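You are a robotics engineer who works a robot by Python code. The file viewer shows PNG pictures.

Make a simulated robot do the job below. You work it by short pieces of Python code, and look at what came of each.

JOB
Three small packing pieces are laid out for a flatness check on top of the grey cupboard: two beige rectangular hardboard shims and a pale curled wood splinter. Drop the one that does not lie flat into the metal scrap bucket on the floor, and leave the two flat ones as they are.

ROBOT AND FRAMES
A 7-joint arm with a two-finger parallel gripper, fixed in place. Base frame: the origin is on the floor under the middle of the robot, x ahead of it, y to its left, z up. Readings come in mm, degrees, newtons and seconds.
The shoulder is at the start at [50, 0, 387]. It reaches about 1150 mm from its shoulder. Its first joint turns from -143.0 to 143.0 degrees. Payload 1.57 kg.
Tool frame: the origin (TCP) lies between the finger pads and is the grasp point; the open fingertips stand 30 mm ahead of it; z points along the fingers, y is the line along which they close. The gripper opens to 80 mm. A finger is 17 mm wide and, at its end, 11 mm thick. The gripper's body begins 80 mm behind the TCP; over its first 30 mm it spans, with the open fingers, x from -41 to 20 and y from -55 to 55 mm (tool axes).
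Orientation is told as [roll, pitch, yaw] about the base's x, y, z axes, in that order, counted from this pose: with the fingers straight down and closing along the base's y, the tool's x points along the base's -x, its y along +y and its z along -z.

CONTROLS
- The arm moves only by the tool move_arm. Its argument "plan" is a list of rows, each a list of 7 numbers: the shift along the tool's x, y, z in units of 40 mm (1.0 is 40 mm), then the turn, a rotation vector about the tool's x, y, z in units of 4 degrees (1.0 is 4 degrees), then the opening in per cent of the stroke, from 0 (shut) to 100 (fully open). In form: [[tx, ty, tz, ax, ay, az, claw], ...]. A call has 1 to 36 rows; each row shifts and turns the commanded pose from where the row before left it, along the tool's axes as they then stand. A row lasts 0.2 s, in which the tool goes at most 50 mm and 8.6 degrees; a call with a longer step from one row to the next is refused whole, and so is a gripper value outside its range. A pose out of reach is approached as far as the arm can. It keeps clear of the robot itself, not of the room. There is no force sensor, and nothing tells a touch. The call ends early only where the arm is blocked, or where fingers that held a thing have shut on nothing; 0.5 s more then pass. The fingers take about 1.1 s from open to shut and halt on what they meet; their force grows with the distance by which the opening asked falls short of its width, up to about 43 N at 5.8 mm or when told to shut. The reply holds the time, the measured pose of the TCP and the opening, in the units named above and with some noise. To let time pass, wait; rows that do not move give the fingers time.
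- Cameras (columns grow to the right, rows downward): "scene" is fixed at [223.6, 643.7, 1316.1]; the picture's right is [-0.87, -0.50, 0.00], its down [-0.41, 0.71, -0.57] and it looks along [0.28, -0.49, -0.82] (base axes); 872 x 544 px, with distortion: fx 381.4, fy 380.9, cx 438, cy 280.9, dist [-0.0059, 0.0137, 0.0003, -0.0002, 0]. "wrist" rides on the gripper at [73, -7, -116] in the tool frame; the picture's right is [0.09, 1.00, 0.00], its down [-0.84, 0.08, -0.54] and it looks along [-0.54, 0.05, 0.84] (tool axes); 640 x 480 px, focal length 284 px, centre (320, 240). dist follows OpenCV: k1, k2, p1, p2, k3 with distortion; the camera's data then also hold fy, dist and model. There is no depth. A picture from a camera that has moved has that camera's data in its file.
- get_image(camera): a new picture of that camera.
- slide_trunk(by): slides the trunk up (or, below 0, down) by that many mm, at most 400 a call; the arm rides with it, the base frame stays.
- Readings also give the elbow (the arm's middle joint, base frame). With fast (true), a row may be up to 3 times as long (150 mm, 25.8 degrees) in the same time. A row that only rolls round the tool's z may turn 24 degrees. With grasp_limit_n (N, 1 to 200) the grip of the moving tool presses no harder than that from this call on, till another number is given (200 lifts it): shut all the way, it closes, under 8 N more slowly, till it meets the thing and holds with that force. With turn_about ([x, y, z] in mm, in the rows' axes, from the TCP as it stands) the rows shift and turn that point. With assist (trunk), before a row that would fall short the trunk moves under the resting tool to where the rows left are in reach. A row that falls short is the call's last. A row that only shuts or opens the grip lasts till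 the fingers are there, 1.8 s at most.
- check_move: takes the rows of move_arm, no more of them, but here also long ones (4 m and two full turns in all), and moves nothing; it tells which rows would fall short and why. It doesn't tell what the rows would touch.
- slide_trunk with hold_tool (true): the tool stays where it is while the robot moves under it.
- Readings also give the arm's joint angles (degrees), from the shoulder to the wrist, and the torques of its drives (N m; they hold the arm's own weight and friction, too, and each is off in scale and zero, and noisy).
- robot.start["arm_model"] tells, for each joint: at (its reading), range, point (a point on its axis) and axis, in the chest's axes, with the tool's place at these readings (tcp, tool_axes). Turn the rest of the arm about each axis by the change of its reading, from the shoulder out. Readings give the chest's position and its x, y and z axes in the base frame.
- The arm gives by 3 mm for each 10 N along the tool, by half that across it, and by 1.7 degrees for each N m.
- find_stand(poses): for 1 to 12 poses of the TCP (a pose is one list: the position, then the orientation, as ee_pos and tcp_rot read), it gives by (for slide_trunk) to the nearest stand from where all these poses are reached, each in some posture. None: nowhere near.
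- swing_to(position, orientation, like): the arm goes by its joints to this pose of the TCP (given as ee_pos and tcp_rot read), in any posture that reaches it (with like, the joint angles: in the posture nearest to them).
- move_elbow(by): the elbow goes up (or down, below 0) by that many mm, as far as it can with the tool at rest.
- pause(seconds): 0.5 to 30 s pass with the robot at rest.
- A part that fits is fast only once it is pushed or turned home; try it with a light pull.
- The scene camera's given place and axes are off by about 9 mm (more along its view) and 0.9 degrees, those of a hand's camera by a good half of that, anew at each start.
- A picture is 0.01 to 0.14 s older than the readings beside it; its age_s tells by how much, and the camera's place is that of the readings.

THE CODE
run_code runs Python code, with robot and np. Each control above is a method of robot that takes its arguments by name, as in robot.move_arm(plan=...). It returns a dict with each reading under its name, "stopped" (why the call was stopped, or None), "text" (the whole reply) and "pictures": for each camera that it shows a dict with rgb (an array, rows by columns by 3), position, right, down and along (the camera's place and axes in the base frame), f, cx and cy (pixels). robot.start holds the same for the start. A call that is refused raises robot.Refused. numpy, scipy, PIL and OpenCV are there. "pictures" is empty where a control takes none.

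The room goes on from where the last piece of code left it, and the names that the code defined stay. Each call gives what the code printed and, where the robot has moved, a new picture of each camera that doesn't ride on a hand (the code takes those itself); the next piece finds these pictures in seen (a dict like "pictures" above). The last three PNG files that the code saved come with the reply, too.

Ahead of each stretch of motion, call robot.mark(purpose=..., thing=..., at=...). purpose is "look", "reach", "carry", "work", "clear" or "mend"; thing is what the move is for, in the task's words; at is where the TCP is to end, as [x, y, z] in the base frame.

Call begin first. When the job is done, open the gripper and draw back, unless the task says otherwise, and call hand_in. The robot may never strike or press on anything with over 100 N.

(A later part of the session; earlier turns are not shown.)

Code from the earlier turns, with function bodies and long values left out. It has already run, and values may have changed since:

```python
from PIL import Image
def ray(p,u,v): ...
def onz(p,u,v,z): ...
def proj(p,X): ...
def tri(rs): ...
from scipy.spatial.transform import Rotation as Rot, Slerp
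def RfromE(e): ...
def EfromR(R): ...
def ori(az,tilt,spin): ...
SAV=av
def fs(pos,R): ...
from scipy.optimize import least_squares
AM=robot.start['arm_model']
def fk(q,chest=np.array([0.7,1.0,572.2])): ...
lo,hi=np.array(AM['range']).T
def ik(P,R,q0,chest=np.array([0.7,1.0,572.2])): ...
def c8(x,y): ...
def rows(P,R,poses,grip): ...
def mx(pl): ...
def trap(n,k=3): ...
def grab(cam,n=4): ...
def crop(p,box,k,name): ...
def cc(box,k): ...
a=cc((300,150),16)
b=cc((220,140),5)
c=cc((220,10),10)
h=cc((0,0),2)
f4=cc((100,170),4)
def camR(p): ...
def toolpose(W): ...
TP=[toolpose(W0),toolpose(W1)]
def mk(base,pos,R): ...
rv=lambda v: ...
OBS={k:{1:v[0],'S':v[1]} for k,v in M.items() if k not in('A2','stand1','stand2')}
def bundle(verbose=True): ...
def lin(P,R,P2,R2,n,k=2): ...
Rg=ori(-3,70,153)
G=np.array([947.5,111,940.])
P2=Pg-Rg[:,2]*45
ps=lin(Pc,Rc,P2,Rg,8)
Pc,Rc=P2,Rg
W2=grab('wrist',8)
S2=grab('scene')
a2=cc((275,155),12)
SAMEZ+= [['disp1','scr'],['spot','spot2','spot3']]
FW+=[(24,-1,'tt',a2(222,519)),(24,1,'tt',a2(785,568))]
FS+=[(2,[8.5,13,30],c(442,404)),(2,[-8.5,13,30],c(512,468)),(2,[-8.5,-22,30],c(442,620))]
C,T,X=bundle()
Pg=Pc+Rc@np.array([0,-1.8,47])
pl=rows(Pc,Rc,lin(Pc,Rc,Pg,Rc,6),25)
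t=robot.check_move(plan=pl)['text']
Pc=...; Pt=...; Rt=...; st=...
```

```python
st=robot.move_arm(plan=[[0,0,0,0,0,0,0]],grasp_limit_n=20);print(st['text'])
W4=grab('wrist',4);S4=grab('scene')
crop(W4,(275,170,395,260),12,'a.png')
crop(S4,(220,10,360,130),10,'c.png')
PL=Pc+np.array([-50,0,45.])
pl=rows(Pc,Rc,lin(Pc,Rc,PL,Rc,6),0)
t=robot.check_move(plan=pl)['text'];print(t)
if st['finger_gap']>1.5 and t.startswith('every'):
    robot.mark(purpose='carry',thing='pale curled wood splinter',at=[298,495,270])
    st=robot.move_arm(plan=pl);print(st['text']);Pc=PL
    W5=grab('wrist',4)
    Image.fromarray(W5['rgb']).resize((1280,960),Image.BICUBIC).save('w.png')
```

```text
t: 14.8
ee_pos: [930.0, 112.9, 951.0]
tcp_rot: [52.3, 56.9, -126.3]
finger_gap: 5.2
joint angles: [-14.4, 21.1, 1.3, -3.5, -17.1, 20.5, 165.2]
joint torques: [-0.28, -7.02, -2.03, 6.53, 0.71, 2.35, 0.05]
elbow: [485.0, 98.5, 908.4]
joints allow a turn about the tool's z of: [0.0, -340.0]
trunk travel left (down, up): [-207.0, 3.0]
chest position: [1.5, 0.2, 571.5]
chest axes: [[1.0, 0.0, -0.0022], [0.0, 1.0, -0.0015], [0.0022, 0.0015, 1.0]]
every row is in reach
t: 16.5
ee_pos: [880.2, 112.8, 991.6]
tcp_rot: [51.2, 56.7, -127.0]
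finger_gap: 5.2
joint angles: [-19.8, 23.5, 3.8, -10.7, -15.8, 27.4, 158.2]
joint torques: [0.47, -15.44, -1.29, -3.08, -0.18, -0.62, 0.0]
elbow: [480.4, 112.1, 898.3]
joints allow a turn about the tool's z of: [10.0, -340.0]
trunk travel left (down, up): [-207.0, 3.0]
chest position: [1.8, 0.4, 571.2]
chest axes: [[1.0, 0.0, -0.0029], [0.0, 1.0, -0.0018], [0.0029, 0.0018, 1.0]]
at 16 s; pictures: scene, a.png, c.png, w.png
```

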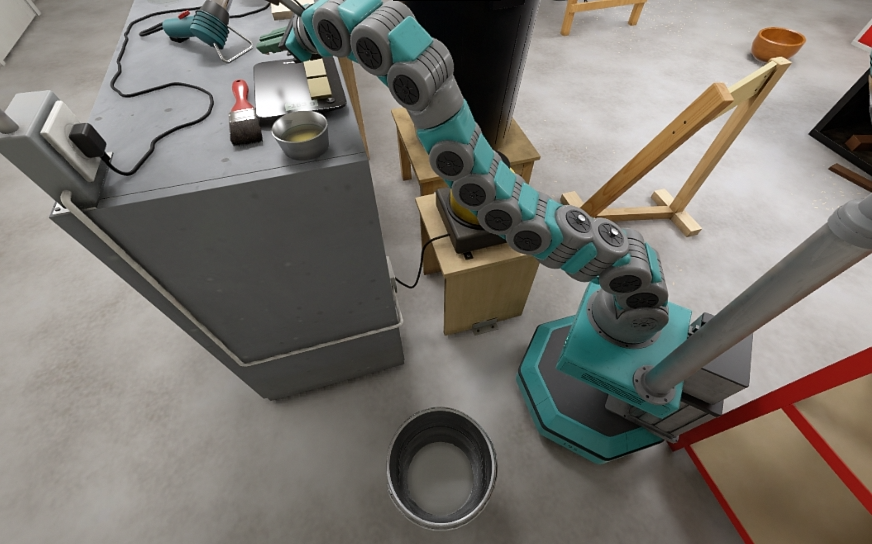

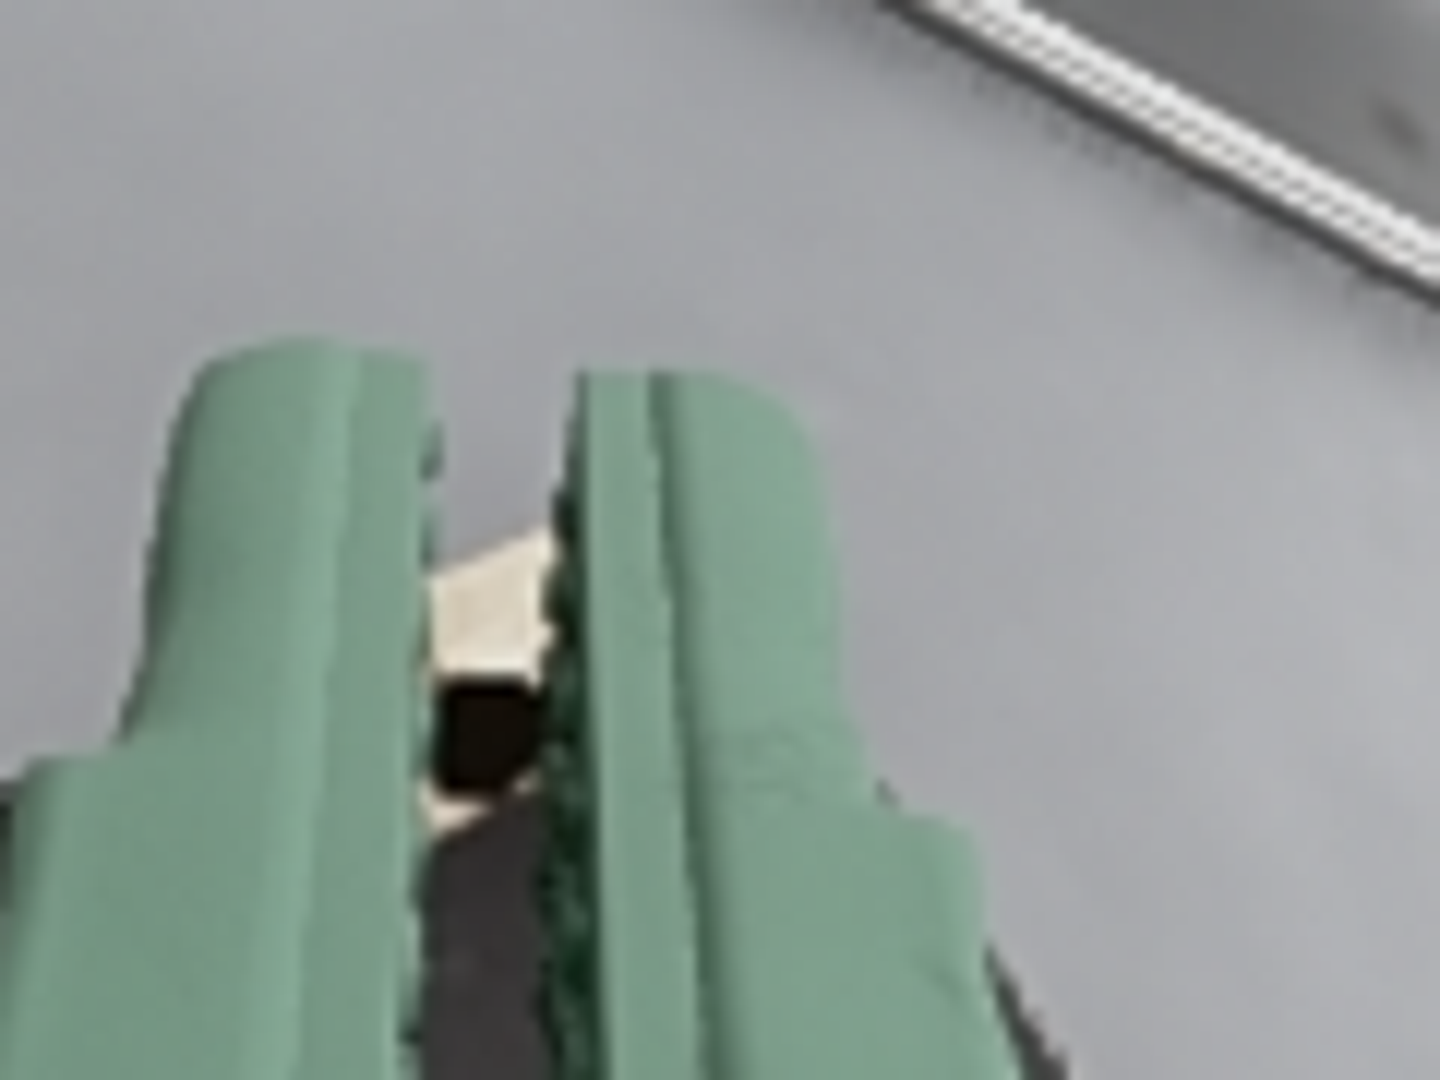

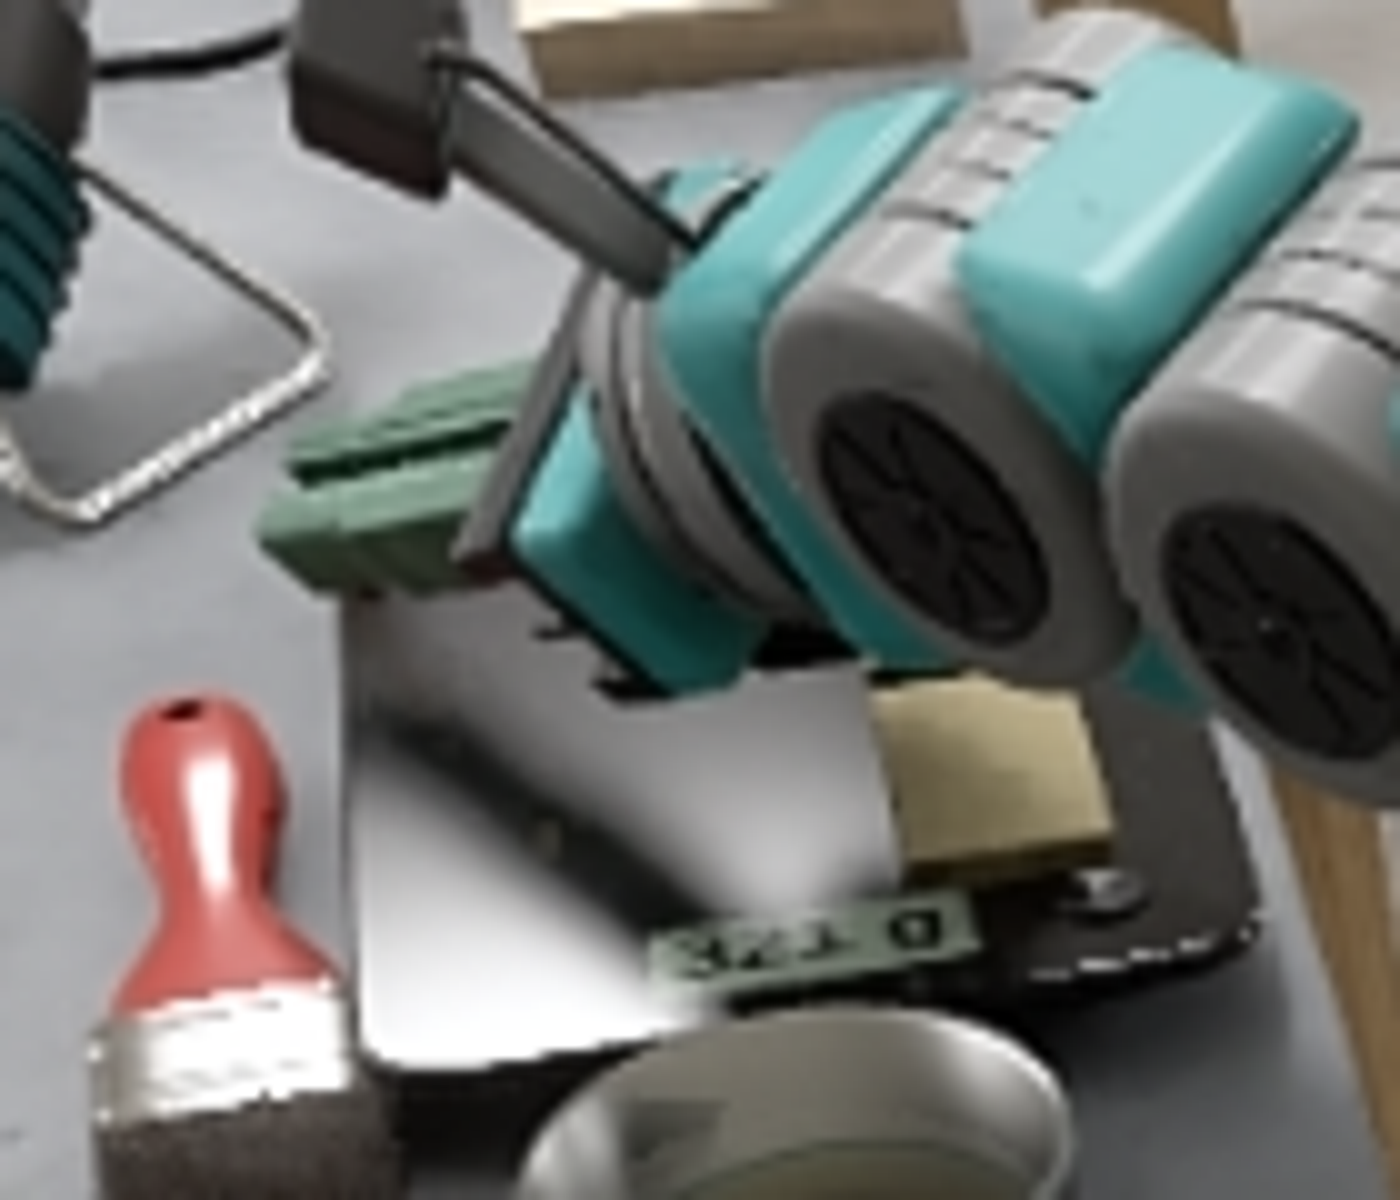

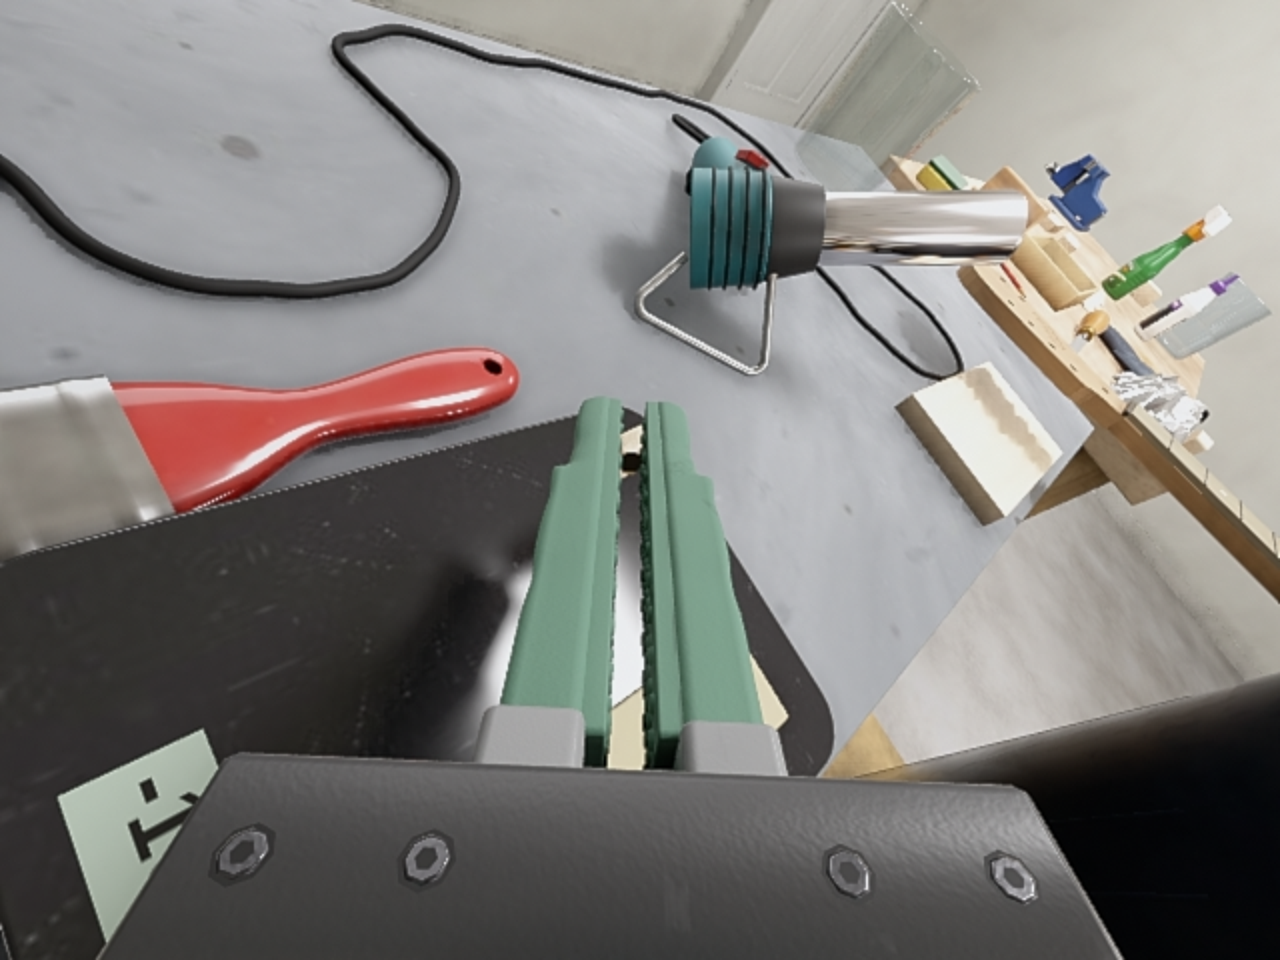

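```python
D=[([-1.6,-1.04,3.13,19.34,-6.49,35.23,0.18],[395.4,-25.5,736.4],[156.9,-27.9,998.0],472.2),
([18.2,10.6,-10.4,8.1,37.8,15.2,161.5],[833.8,85.3,997.1],[372.4,12.5,1017.8],571),
([-22.3,14.4,5.4,5.8,-27.7,15.0,172.0],[885.5,113.4,964.3],[417.2,85.6,984.6],571),
([-15.0,20.9,1.8,-3.3,-16.3,20.5,164.6],[928.9,113.8,948.5],[485.5,98.2,908.8],571),
([-19.8,23.5,3.8,-10.7,-15.8,27.4,158.2],[880.2,112.8,991.6],[480.4,112.1,898.3],571)]
def fk2(q,L,cz=571):
    p=np.array([50.5,0.5,cz-84.7]);R=rv([0,0,-q[0]]);pts=[p]
    ch=[(L[0],[0,q[1],0]),(L[1],[0,q[1],0]),(L[1],[0,q[1],0]),(L[2],[q[2],0,0]),(L[3],[q[2],0,0]),(L[4],[0,q[3],0])]+[(L[5],[0,q[3],0])]*3+[(72,[0,0,q[4]]),(L[6],[0,q[5],0]),(L[7],[0,q[5],0]),(L[8],[0,q[5],0]),(60,[0,0,q[6]]),(155,[0,0,0])]
    for l,v in ch:
        p=p+R[:,2]*l;R=R@rv(v);pts.append(p)
    return p,R,np.array(pts)
L0=np.array([85,72,72,72,72,72,72,66,66.])
def f(L):
    r=[(L-L0)*.05]
    for q,t_,e,cz in D:
        p,R,pts=fk2(q,L,cz);r+=[p-t_,pts[9]-e]
    pts=fk2(AM['at'],L,472.2)[2]
    r.append((pts[[3,5,9,10,13,14]]-np.array(AM['point'])[1:]-[.7,1,472.2]).ravel())
    return np.concatenate(r)
s=least_squares(f,L0);LL=s.x;print(LL,np.abs(s.fun).max(),EfromR(fk2(D[-1][0],LL)[1]))
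# bucket with the calibrated cameras
def fb(x):
    r=[np.linalg.norm(onz(C['S'],*h(*q),x[2])[:2]-x[:2])-x[3] for q in [(773,935),(995,930),(880,813),(886,1060)]]
    r+=[np.linalg.norm(onz(C[0],*q,x[2])[:2]-x[:2])-x[3] for q in [(517,110),(560,154),(533,60),(620,136)]]
    return r
s=least_squares(fb,[298,495,250,140]);BK=s.x;print('bucket',BK,s.fun,onz(C['S'],441,479,5))
for z in (450,400,350,300,260,220):
    print(z,[fs([BK[0],BK[1],z],ori(63,t_,160)) for t_ in (0,10,20)])
S5=grab('scene')
Image.fromarray(np.hstack([SAV[30:170,220:380],S5['rgb'][30:170,220:380]])).resize((1600,700),Image.BICUBIC).save('c.png')
print('cup',onz(C['S'],*c8(637,775),945),'post',onz(C['S'],*h(100,182),1060),onz(C['S'],*h(222,308),900),onz(C['S'],*h(190,412),900))
```

```text
[83.1 72.6 71.1 73.3 72.2 71.8 64.1 68.7 75. ] 3.4139800970992837 [  51.7   57.1 -126.6]
bucket [306.3 487.5 254.7 142. ] [-0.2 -0.2  1.9  1.6  2.8 -1.  -3.6 -1.2] [304.2 492.4   5. ]
450 [0.0, 0.0, 0.0]
400 [0.0, 0.0, 0.0]
350 [0.0, 0.0, 0.0]
300 [0.0, 0.0, 0.0]
260 [0.0, 0.0, 0.0]
220 [0.0, 0.0, 0.0]
cup [712.4 247.7 945. ] post [ 889.3  462.  1060. ] [1006.   422.9  900. ] [910. 518. 900.]
at 16 s; pictures: scene, c.png
```

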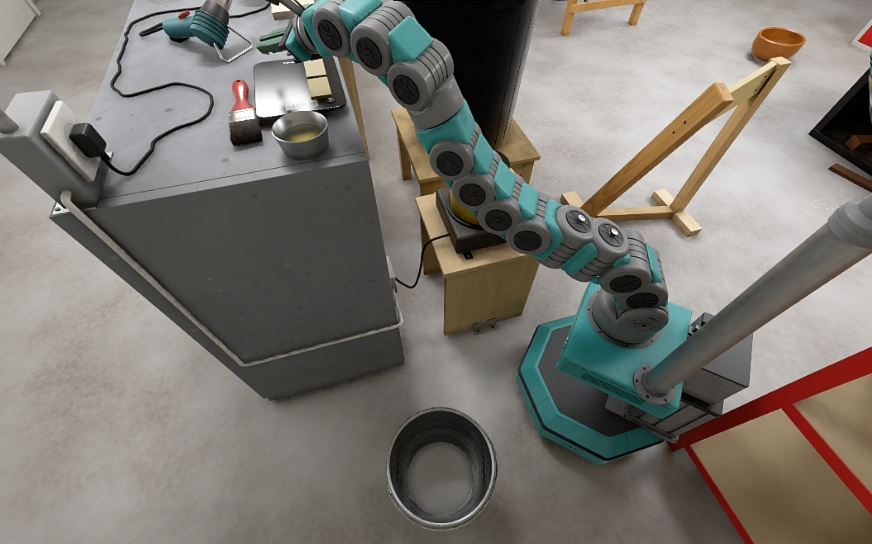

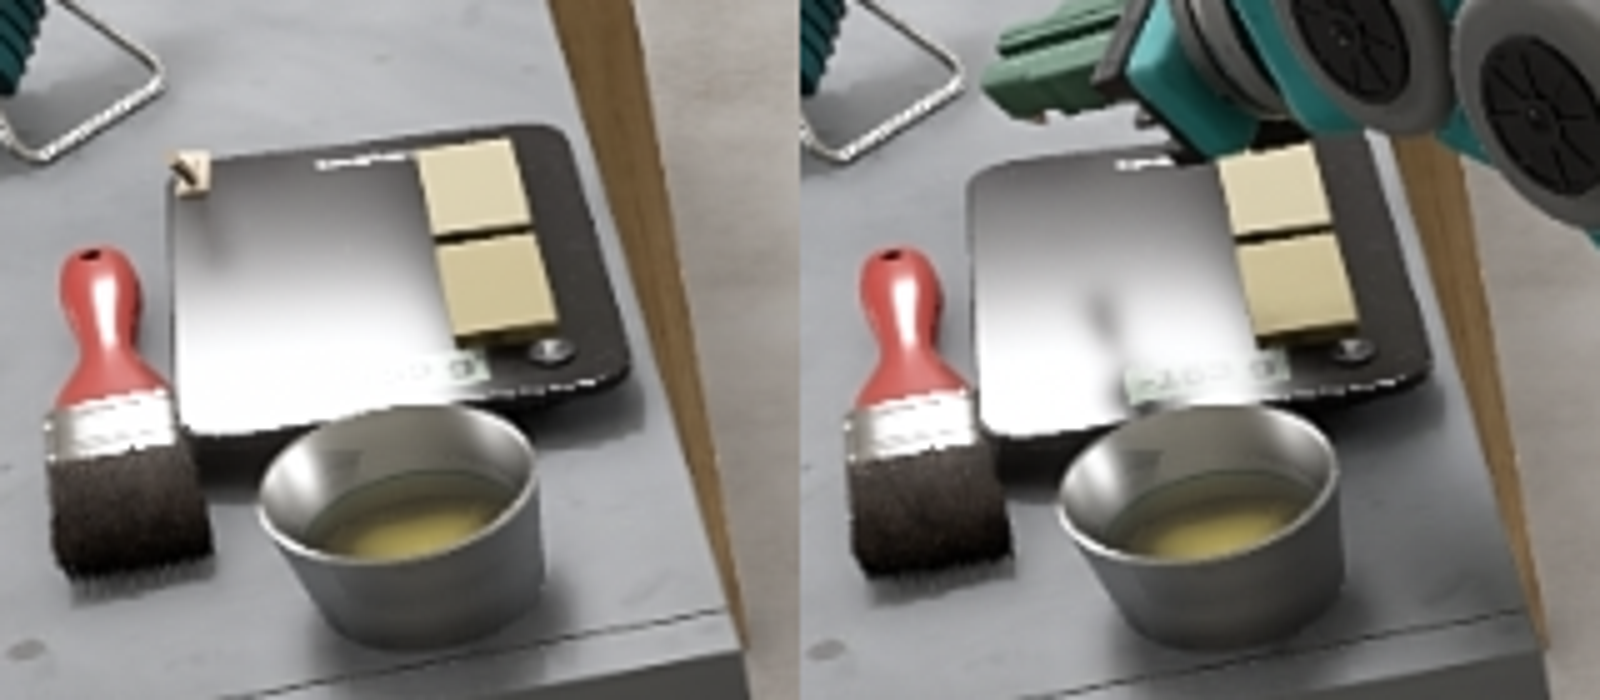

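```python
def ik2(P,R,q0,w=0.02):
    def f(q):
        p,r,_=fk2(q,LL)
        return np.r_[p-P,Rot.from_matrix(r@R.T).as_rotvec()*300,(q-q0)*w*np.array([1,3,2,4,1,3,1])]
    s=least_squares(f,np.clip(q0,lo+.01,hi-.01),bounds=(lo,hi))
    return s.x,np.linalg.norm(s.fun[:6])
U=np.array([.69,.724]);V=np.array([.724,-.69]);CB=np.array([609,220.])
def dbox(p):
    u=(p[:2]-CB)@U;v=(p[:2]-CB)@V
    return np.linalg.norm([max(-u,0,u-480),max(-v,0,v-1000),max(p[2]-900,0)])
def dstuff(p):
    u=(p[:2]-CB)@U;v=(p[:2]-CB)@V
    d1=np.linalg.norm([max(-u,0,u-175),max(100-v,0,v-390),max(p[2]-925,0)])
    d2=np.linalg.norm([max(np.linalg.norm(p[:2]-[712,248])-48,0),max(p[2]-950,0)])
    return min(d1,d2)
def clear(q):
    p,R,pts=fk2(q,LL)
    B=[(x,58) for x in pts[3:-1]]+[(p+R@np.array(l),r) for l,r in [([0,0,-100],50),([0,0,-50],25),([0,0,0],18),([-10,0,35],25),([73,-7,-116],28)]]
    return min(min(dbox(x),dstuff(x))-r for x,r in B),p
qn=np.array(st['joint angles'])
for P_,az,tl in [([560,150,1000],15,50),([520,250,980],28,45),([470,330,950],38,40),([420,400,900],47,35),([360,450,850],55,25),([305,490,800],62,15)]:
    q,e=ik2(np.array(P_,float),ori(az,tl,155),np.array([-az,2,0,16,0,25,155.]))
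    cl=[clear(qn+(q-qn)*s) for s in np.linspace(0,1,11)]
    print(P_,q,round(e,1),np.array([x[0] for x in cl]));print(np.array([x[1] for x in cl[1:10:2]]).tolist().__repr__()[:0],[x[1].round().tolist() for x in cl[1:10:2]])
```

```text
[560, 150, 1000] [-15.8  -0.7  -0.7  17.3   0.4  21.  156.3] 0.0 [23.2 38.9 52.3 62.8 69.9 73.  61.6 50.8 48.  60.7 73.5]
 [[867.0, 122.0, 1010.0], [825.0, 142.0, 1036.0], [765.0, 157.0, 1048.0], [689.0, 162.0, 1043.0], [604.0, 157.0, 1019.0]]
[520, 250, 980] [-28.    0.1   0.   16.6  -0.   22.8 155. ] 0.0 [23.2 35.1 44.8 51.8 55.9 33.8 28.3 21.  19.  53.6 67.8]
 [[864.0, 138.0, 1007.0], [817.0, 186.0, 1026.0], [748.0, 225.0, 1033.0], [663.0, 248.0, 1024.0], [569.0, 254.0, 999.0]]
[470, 330, 950] [-38.1   0.7  -0.1  16.7   0.   23.7 155.1] 0.0 [ 23.2  30.7  36.2  39.2  29.3  13.1  10.4  33.1  74.6 113.7 146. ]
 [[863.0, 153.0, 1003.0], [808.0, 228.0, 1014.0], [728.0, 288.0, 1014.0], [630.0, 324.0, 1000.0], [524.0, 335.0, 970.0]]
[420, 400, 900] [-47.2   1.6  -0.1  17.6   0.1  23.3 155.2] 0.0 [ 23.2  24.6  23.8  22.4  27.7  31.4  51.2  97.7 146.8 192.7 229. ]
 [[863.0, 167.0, 997.0], [803.0, 268.0, 996.0], [712.0, 347.0, 985.0], [600.0, 395.0, 961.0], [480.0, 407.0, 923.0]]
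[360, 450, 850] [-55.3   3.4  -0.2  16.8   0.1  25.9 155.4] 0.0 [ 23.2  15.6   9.7  12.5   7.3  30.8  97.9 162.8 214.8 252.7 288.4]
 [[862.0, 179.0, 988.0], [794.0, 302.0, 972.0], [690.0, 397.0, 948.0], [562.0, 452.0, 915.0], [426.0, 462.0, 873.0]]
[305, 490, 800] [-62.4   5.9  -0.2  15.5   0.2  28.5 155.5] 0.0 [ 23.2   5.9   5.4  -7.3  -8.7  73.3 151.2 211.6 264.4 306.  344.2]
 [[861.0, 190.0, 979.0], [787.0, 332.0, 946.0], [670.0, 440.0, 908.0], [527.0, 500.0, 866.0], [377.0, 506.0, 822.0]]
at 16 s; pictures: none, as the robot has not moved
```

```python
PA=np.array([540,180,1030.]);RA=ori(20,52,155)
qA,e=ik2(PA,RA,np.array([-20,0,0,17,0,21,155.]))
cl=np.array([clear(qn+(qA-qn)*s)[0] for s in np.linspace(0,1,21)]);print(qA,e,cl)
PB=np.array([305,490,215.])
assert cl[3:].min()>40
robot.mark(purpose='carry',thing='pale curled wood splinter',at=PB.tolist())
st=robot.swing_to(position=PA.tolist(),orientation=EfromR(RA).tolist(),like=qA.tolist());print(st['text'])
Pc=np.array(st['ee_pos']);Rc=RfromE(st['tcp_rot'])
C1=np.array([370,330,950.]);C2=np.array([305,490,750.])
ss=np.linspace(0,1,400);bz=lambda s:(1-s)**3*Pc+3*s*(1-s)**2*C1+3*s*s*(1-s)*C2+s**3*PB
cur=np.array([bz(s) for s in ss]);al=np.r_[0,np.cumsum(np.linalg.norm(np.diff(cur,axis=0),axis=1))]
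poses=[]
for u in trap(26,3):
    s=np.interp(u*al[-1],al,ss);p=bz(s)
    poses.append((p,ori(np.degrees(np.arctan2(p[1],p[0]-50)),52*(1-min(u,1))**1.5,155)))
pl=rows(Pc,Rc,poses,0);print(mx(pl),robot.check_move(plan=pl)['text'])
q=np.array(st['joint angles']);o=[]
for p,r in poses:
    q,e=ik2(p,r,q);o.append((clear(q)[0],e))
print(np.array(o).T,q)
W6=grab('wrist',2);Image.fromarray(W6['rgb']).save('w.png')
```

```text
[-20.1  -0.9  -0.1  16.2   0.   21.9 155.1] 0.0009026267995114727 [23.2 32.7 41.8 50.2 58.1 65.2 71.6 77.1 81.7 84.6 77.4 72.  68.3 65.9
 63.9 62.4 62.6 66.3 74.1 85.9 92.4]
t: 21.9
ee_pos: [540.5, 180.1, 1030.0]
tcp_rot: [28.4, 45.4, -122.8]
finger_gap: 5.2
joint angles: [-19.0, -0.9, -0.4, 16.3, 1.5, 21.8, 154.3]
joint torques: [1.13, -6.71, -0.37, -4.22, 0.19, -0.47, -0.06]
elbow: [133.1, 33.7, 1114.7]
trunk travel left (down, up): [-207.0, 3.0]
chest position: [0.6, 1.2, 573.3]
chest axes: [[1.0, 0.0, -0.0005], [0.0, 1.0, -0.0014], [0.0005, 0.0014, 1.0]]
(np.float64(42.1812972605833), np.float64(5.267050370701957)) every row is in reach
[[ 90.3  89.2  94.  110.5 134.8 163.5 193.  220.  238.6 252.9 264.2 275.7
  286.7 296.9 305.9 313.7 320.9 327.3 332.7 337.  340.8 343.7 345.2 345.8
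  345.5 345.1]
 [  0.    0.    0.    0.    0.    0.    0.    0.    0.    0.    0.    0.
    0.    0.    0.    0.    0.    0.    0.    0.    0.    0.    0.    0.
    0.    0. ]] [-54.8  22.4  -8.2  22.1  15.4   8.2 148.4]
at 22 s; pictures: scene, w.png
```

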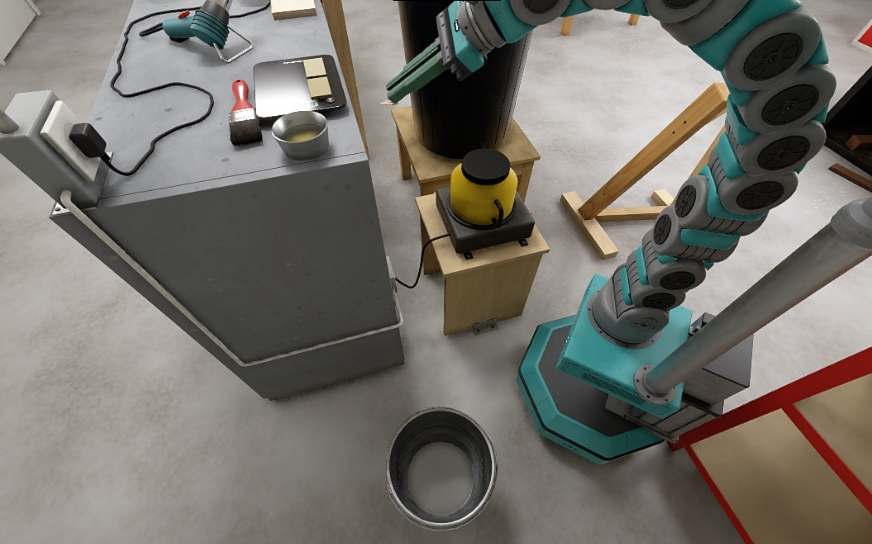

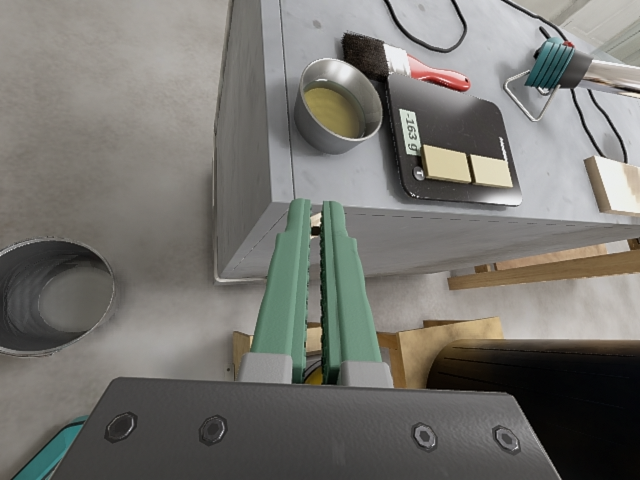

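```python
st=robot.move_arm(plan=pl);print(st['text'])
Pc,Rc=poses[-1]
W7=grab('wrist',2);Image.fromarray(W7['rgb']).save('w.png')
```

```text
t: 27.6
ee_pos: [306.6, 493.6, 215.0]
tcp_rot: [-0.2, 0.2, -92.8]
finger_gap: 5.2
joint angles: [-53.1, 22.4, -9.8, 21.8, 18.2, 8.3, 147.4]
joint torques: [1.37, -14.1, 1.1, -0.09, 0.1, -0.07, -0.05]
elbow: [255.5, 417.1, 694.5]
joints allow a turn about the tool's z of: [20.0, -330.0]
trunk travel left (down, up): [-207.0, 3.0]
chest position: [-0.8, 2.3, 571.7]
chest axes: [[1.0, 0.0, -0.0009], [0.0, 1.0, -0.004], [0.0009, 0.004, 1.0]]
at 28 s; pictures: scene, w.png
```

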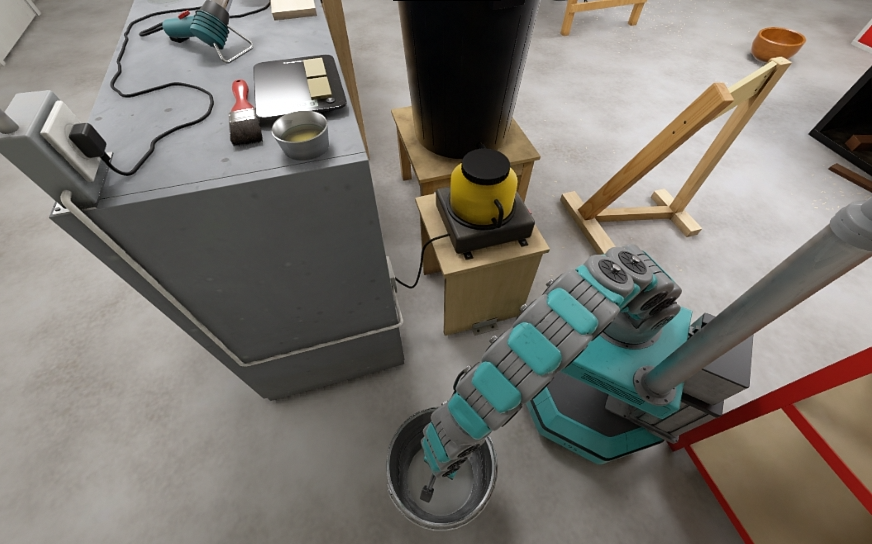

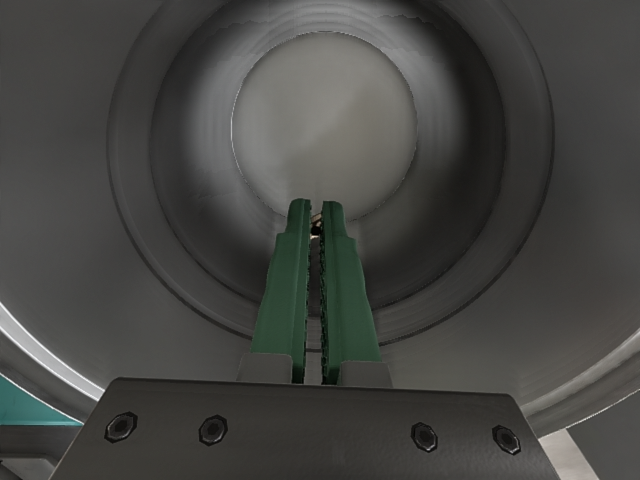

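```python
PE=np.array([275,430,480.])
robot.mark(purpose='clear',thing='pale curled wood splinter',at=PE.tolist())
Cc=Pc+[0,0,150]
ps=[((1-s)**2*Pc+2*s*(1-s)*Cc+s*s*PE,Rc) for s in trap(9,2)]
pl=[[0,0,0,0,0,0,100]]+rows(Pc,Rc,ps,100)
t=robot.check_move(plan=pl)['text'];print(mx(pl),t)
assert t.startswith('every')
st=robot.move_arm(plan=pl);print(st['text'])
W8=grab('wrist',3);Image.fromarray(W8['rgb']).resize((1280,960),Image.BICUBIC).save('w.png')
S8=grab('scene')
Image.fromarray(np.hstack([SAV[30:170,220:380],S8['rgb'][30:170,220:380]])).resize((1600,700),Image.BICUBIC).save('c.png')
```

```text
(np.float64(40.92091192658049), np.float64(0.0)) every row is in reach
t: 31.8
ee_pos: [277.3, 431.9, 480.9]
tcp_rot: [0.0, 0.1, -92.8]
finger_gap: 79.4
joint angles: [-57.2, 9.4, -7.5, 26.8, 18.8, 15.0, 143.7]
joint torques: [1.11, -11.66, 0.79, -1.23, 0.17, -0.09, 0.0]
elbow: [184.5, 312.6, 921.7]
joints allow a turn about the tool's z of: [40.0, -360.0]
trunk travel left (down, up): [-207.0, 3.0]
chest position: [0.9, 1.9, 571.1]
chest axes: [[1.0, 0.0, -0.0004], [0.0, 1.0, -0.0032], [0.0004, 0.0032, 1.0]]
at 32 s; pictures: scene, w.png, c.png
```

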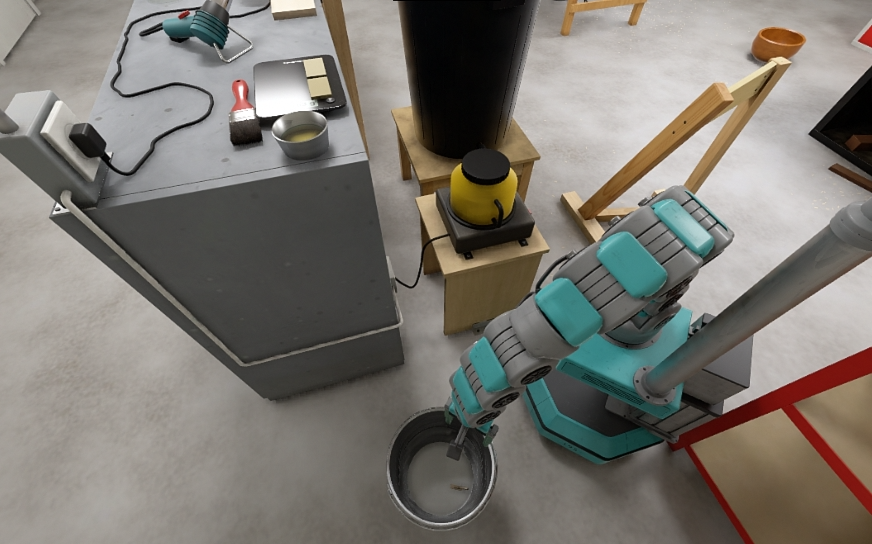

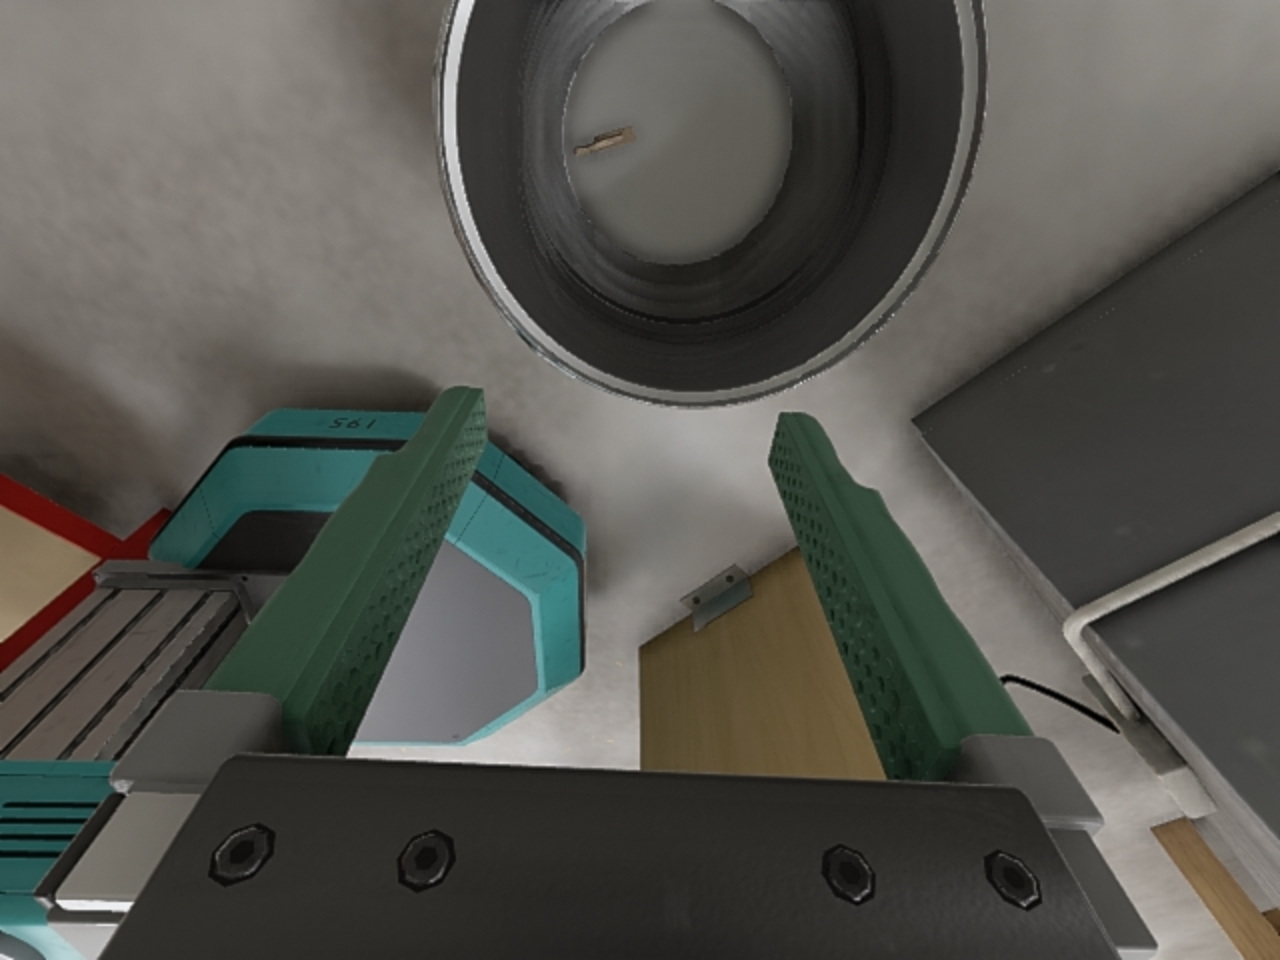

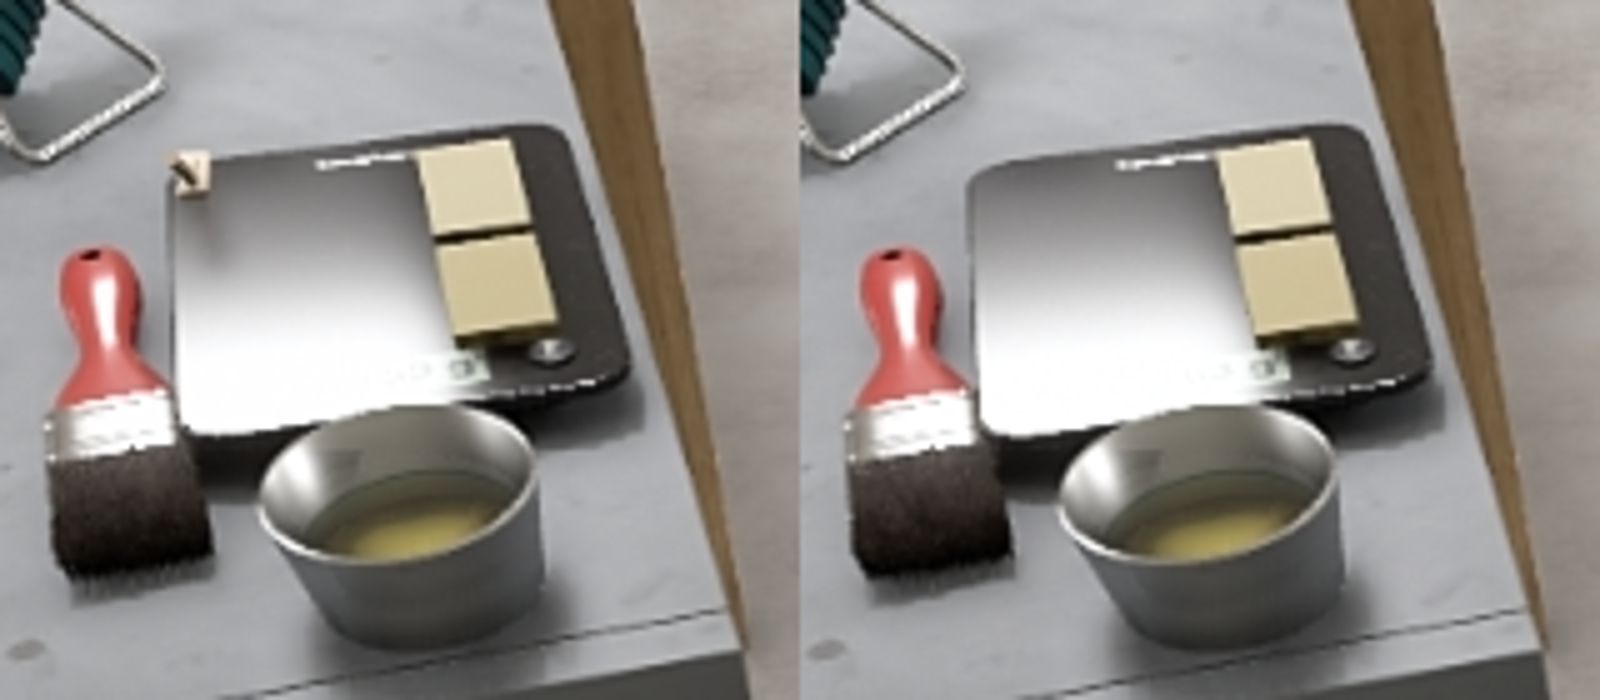

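Request:
hand_in()

```text
Handed in.
```

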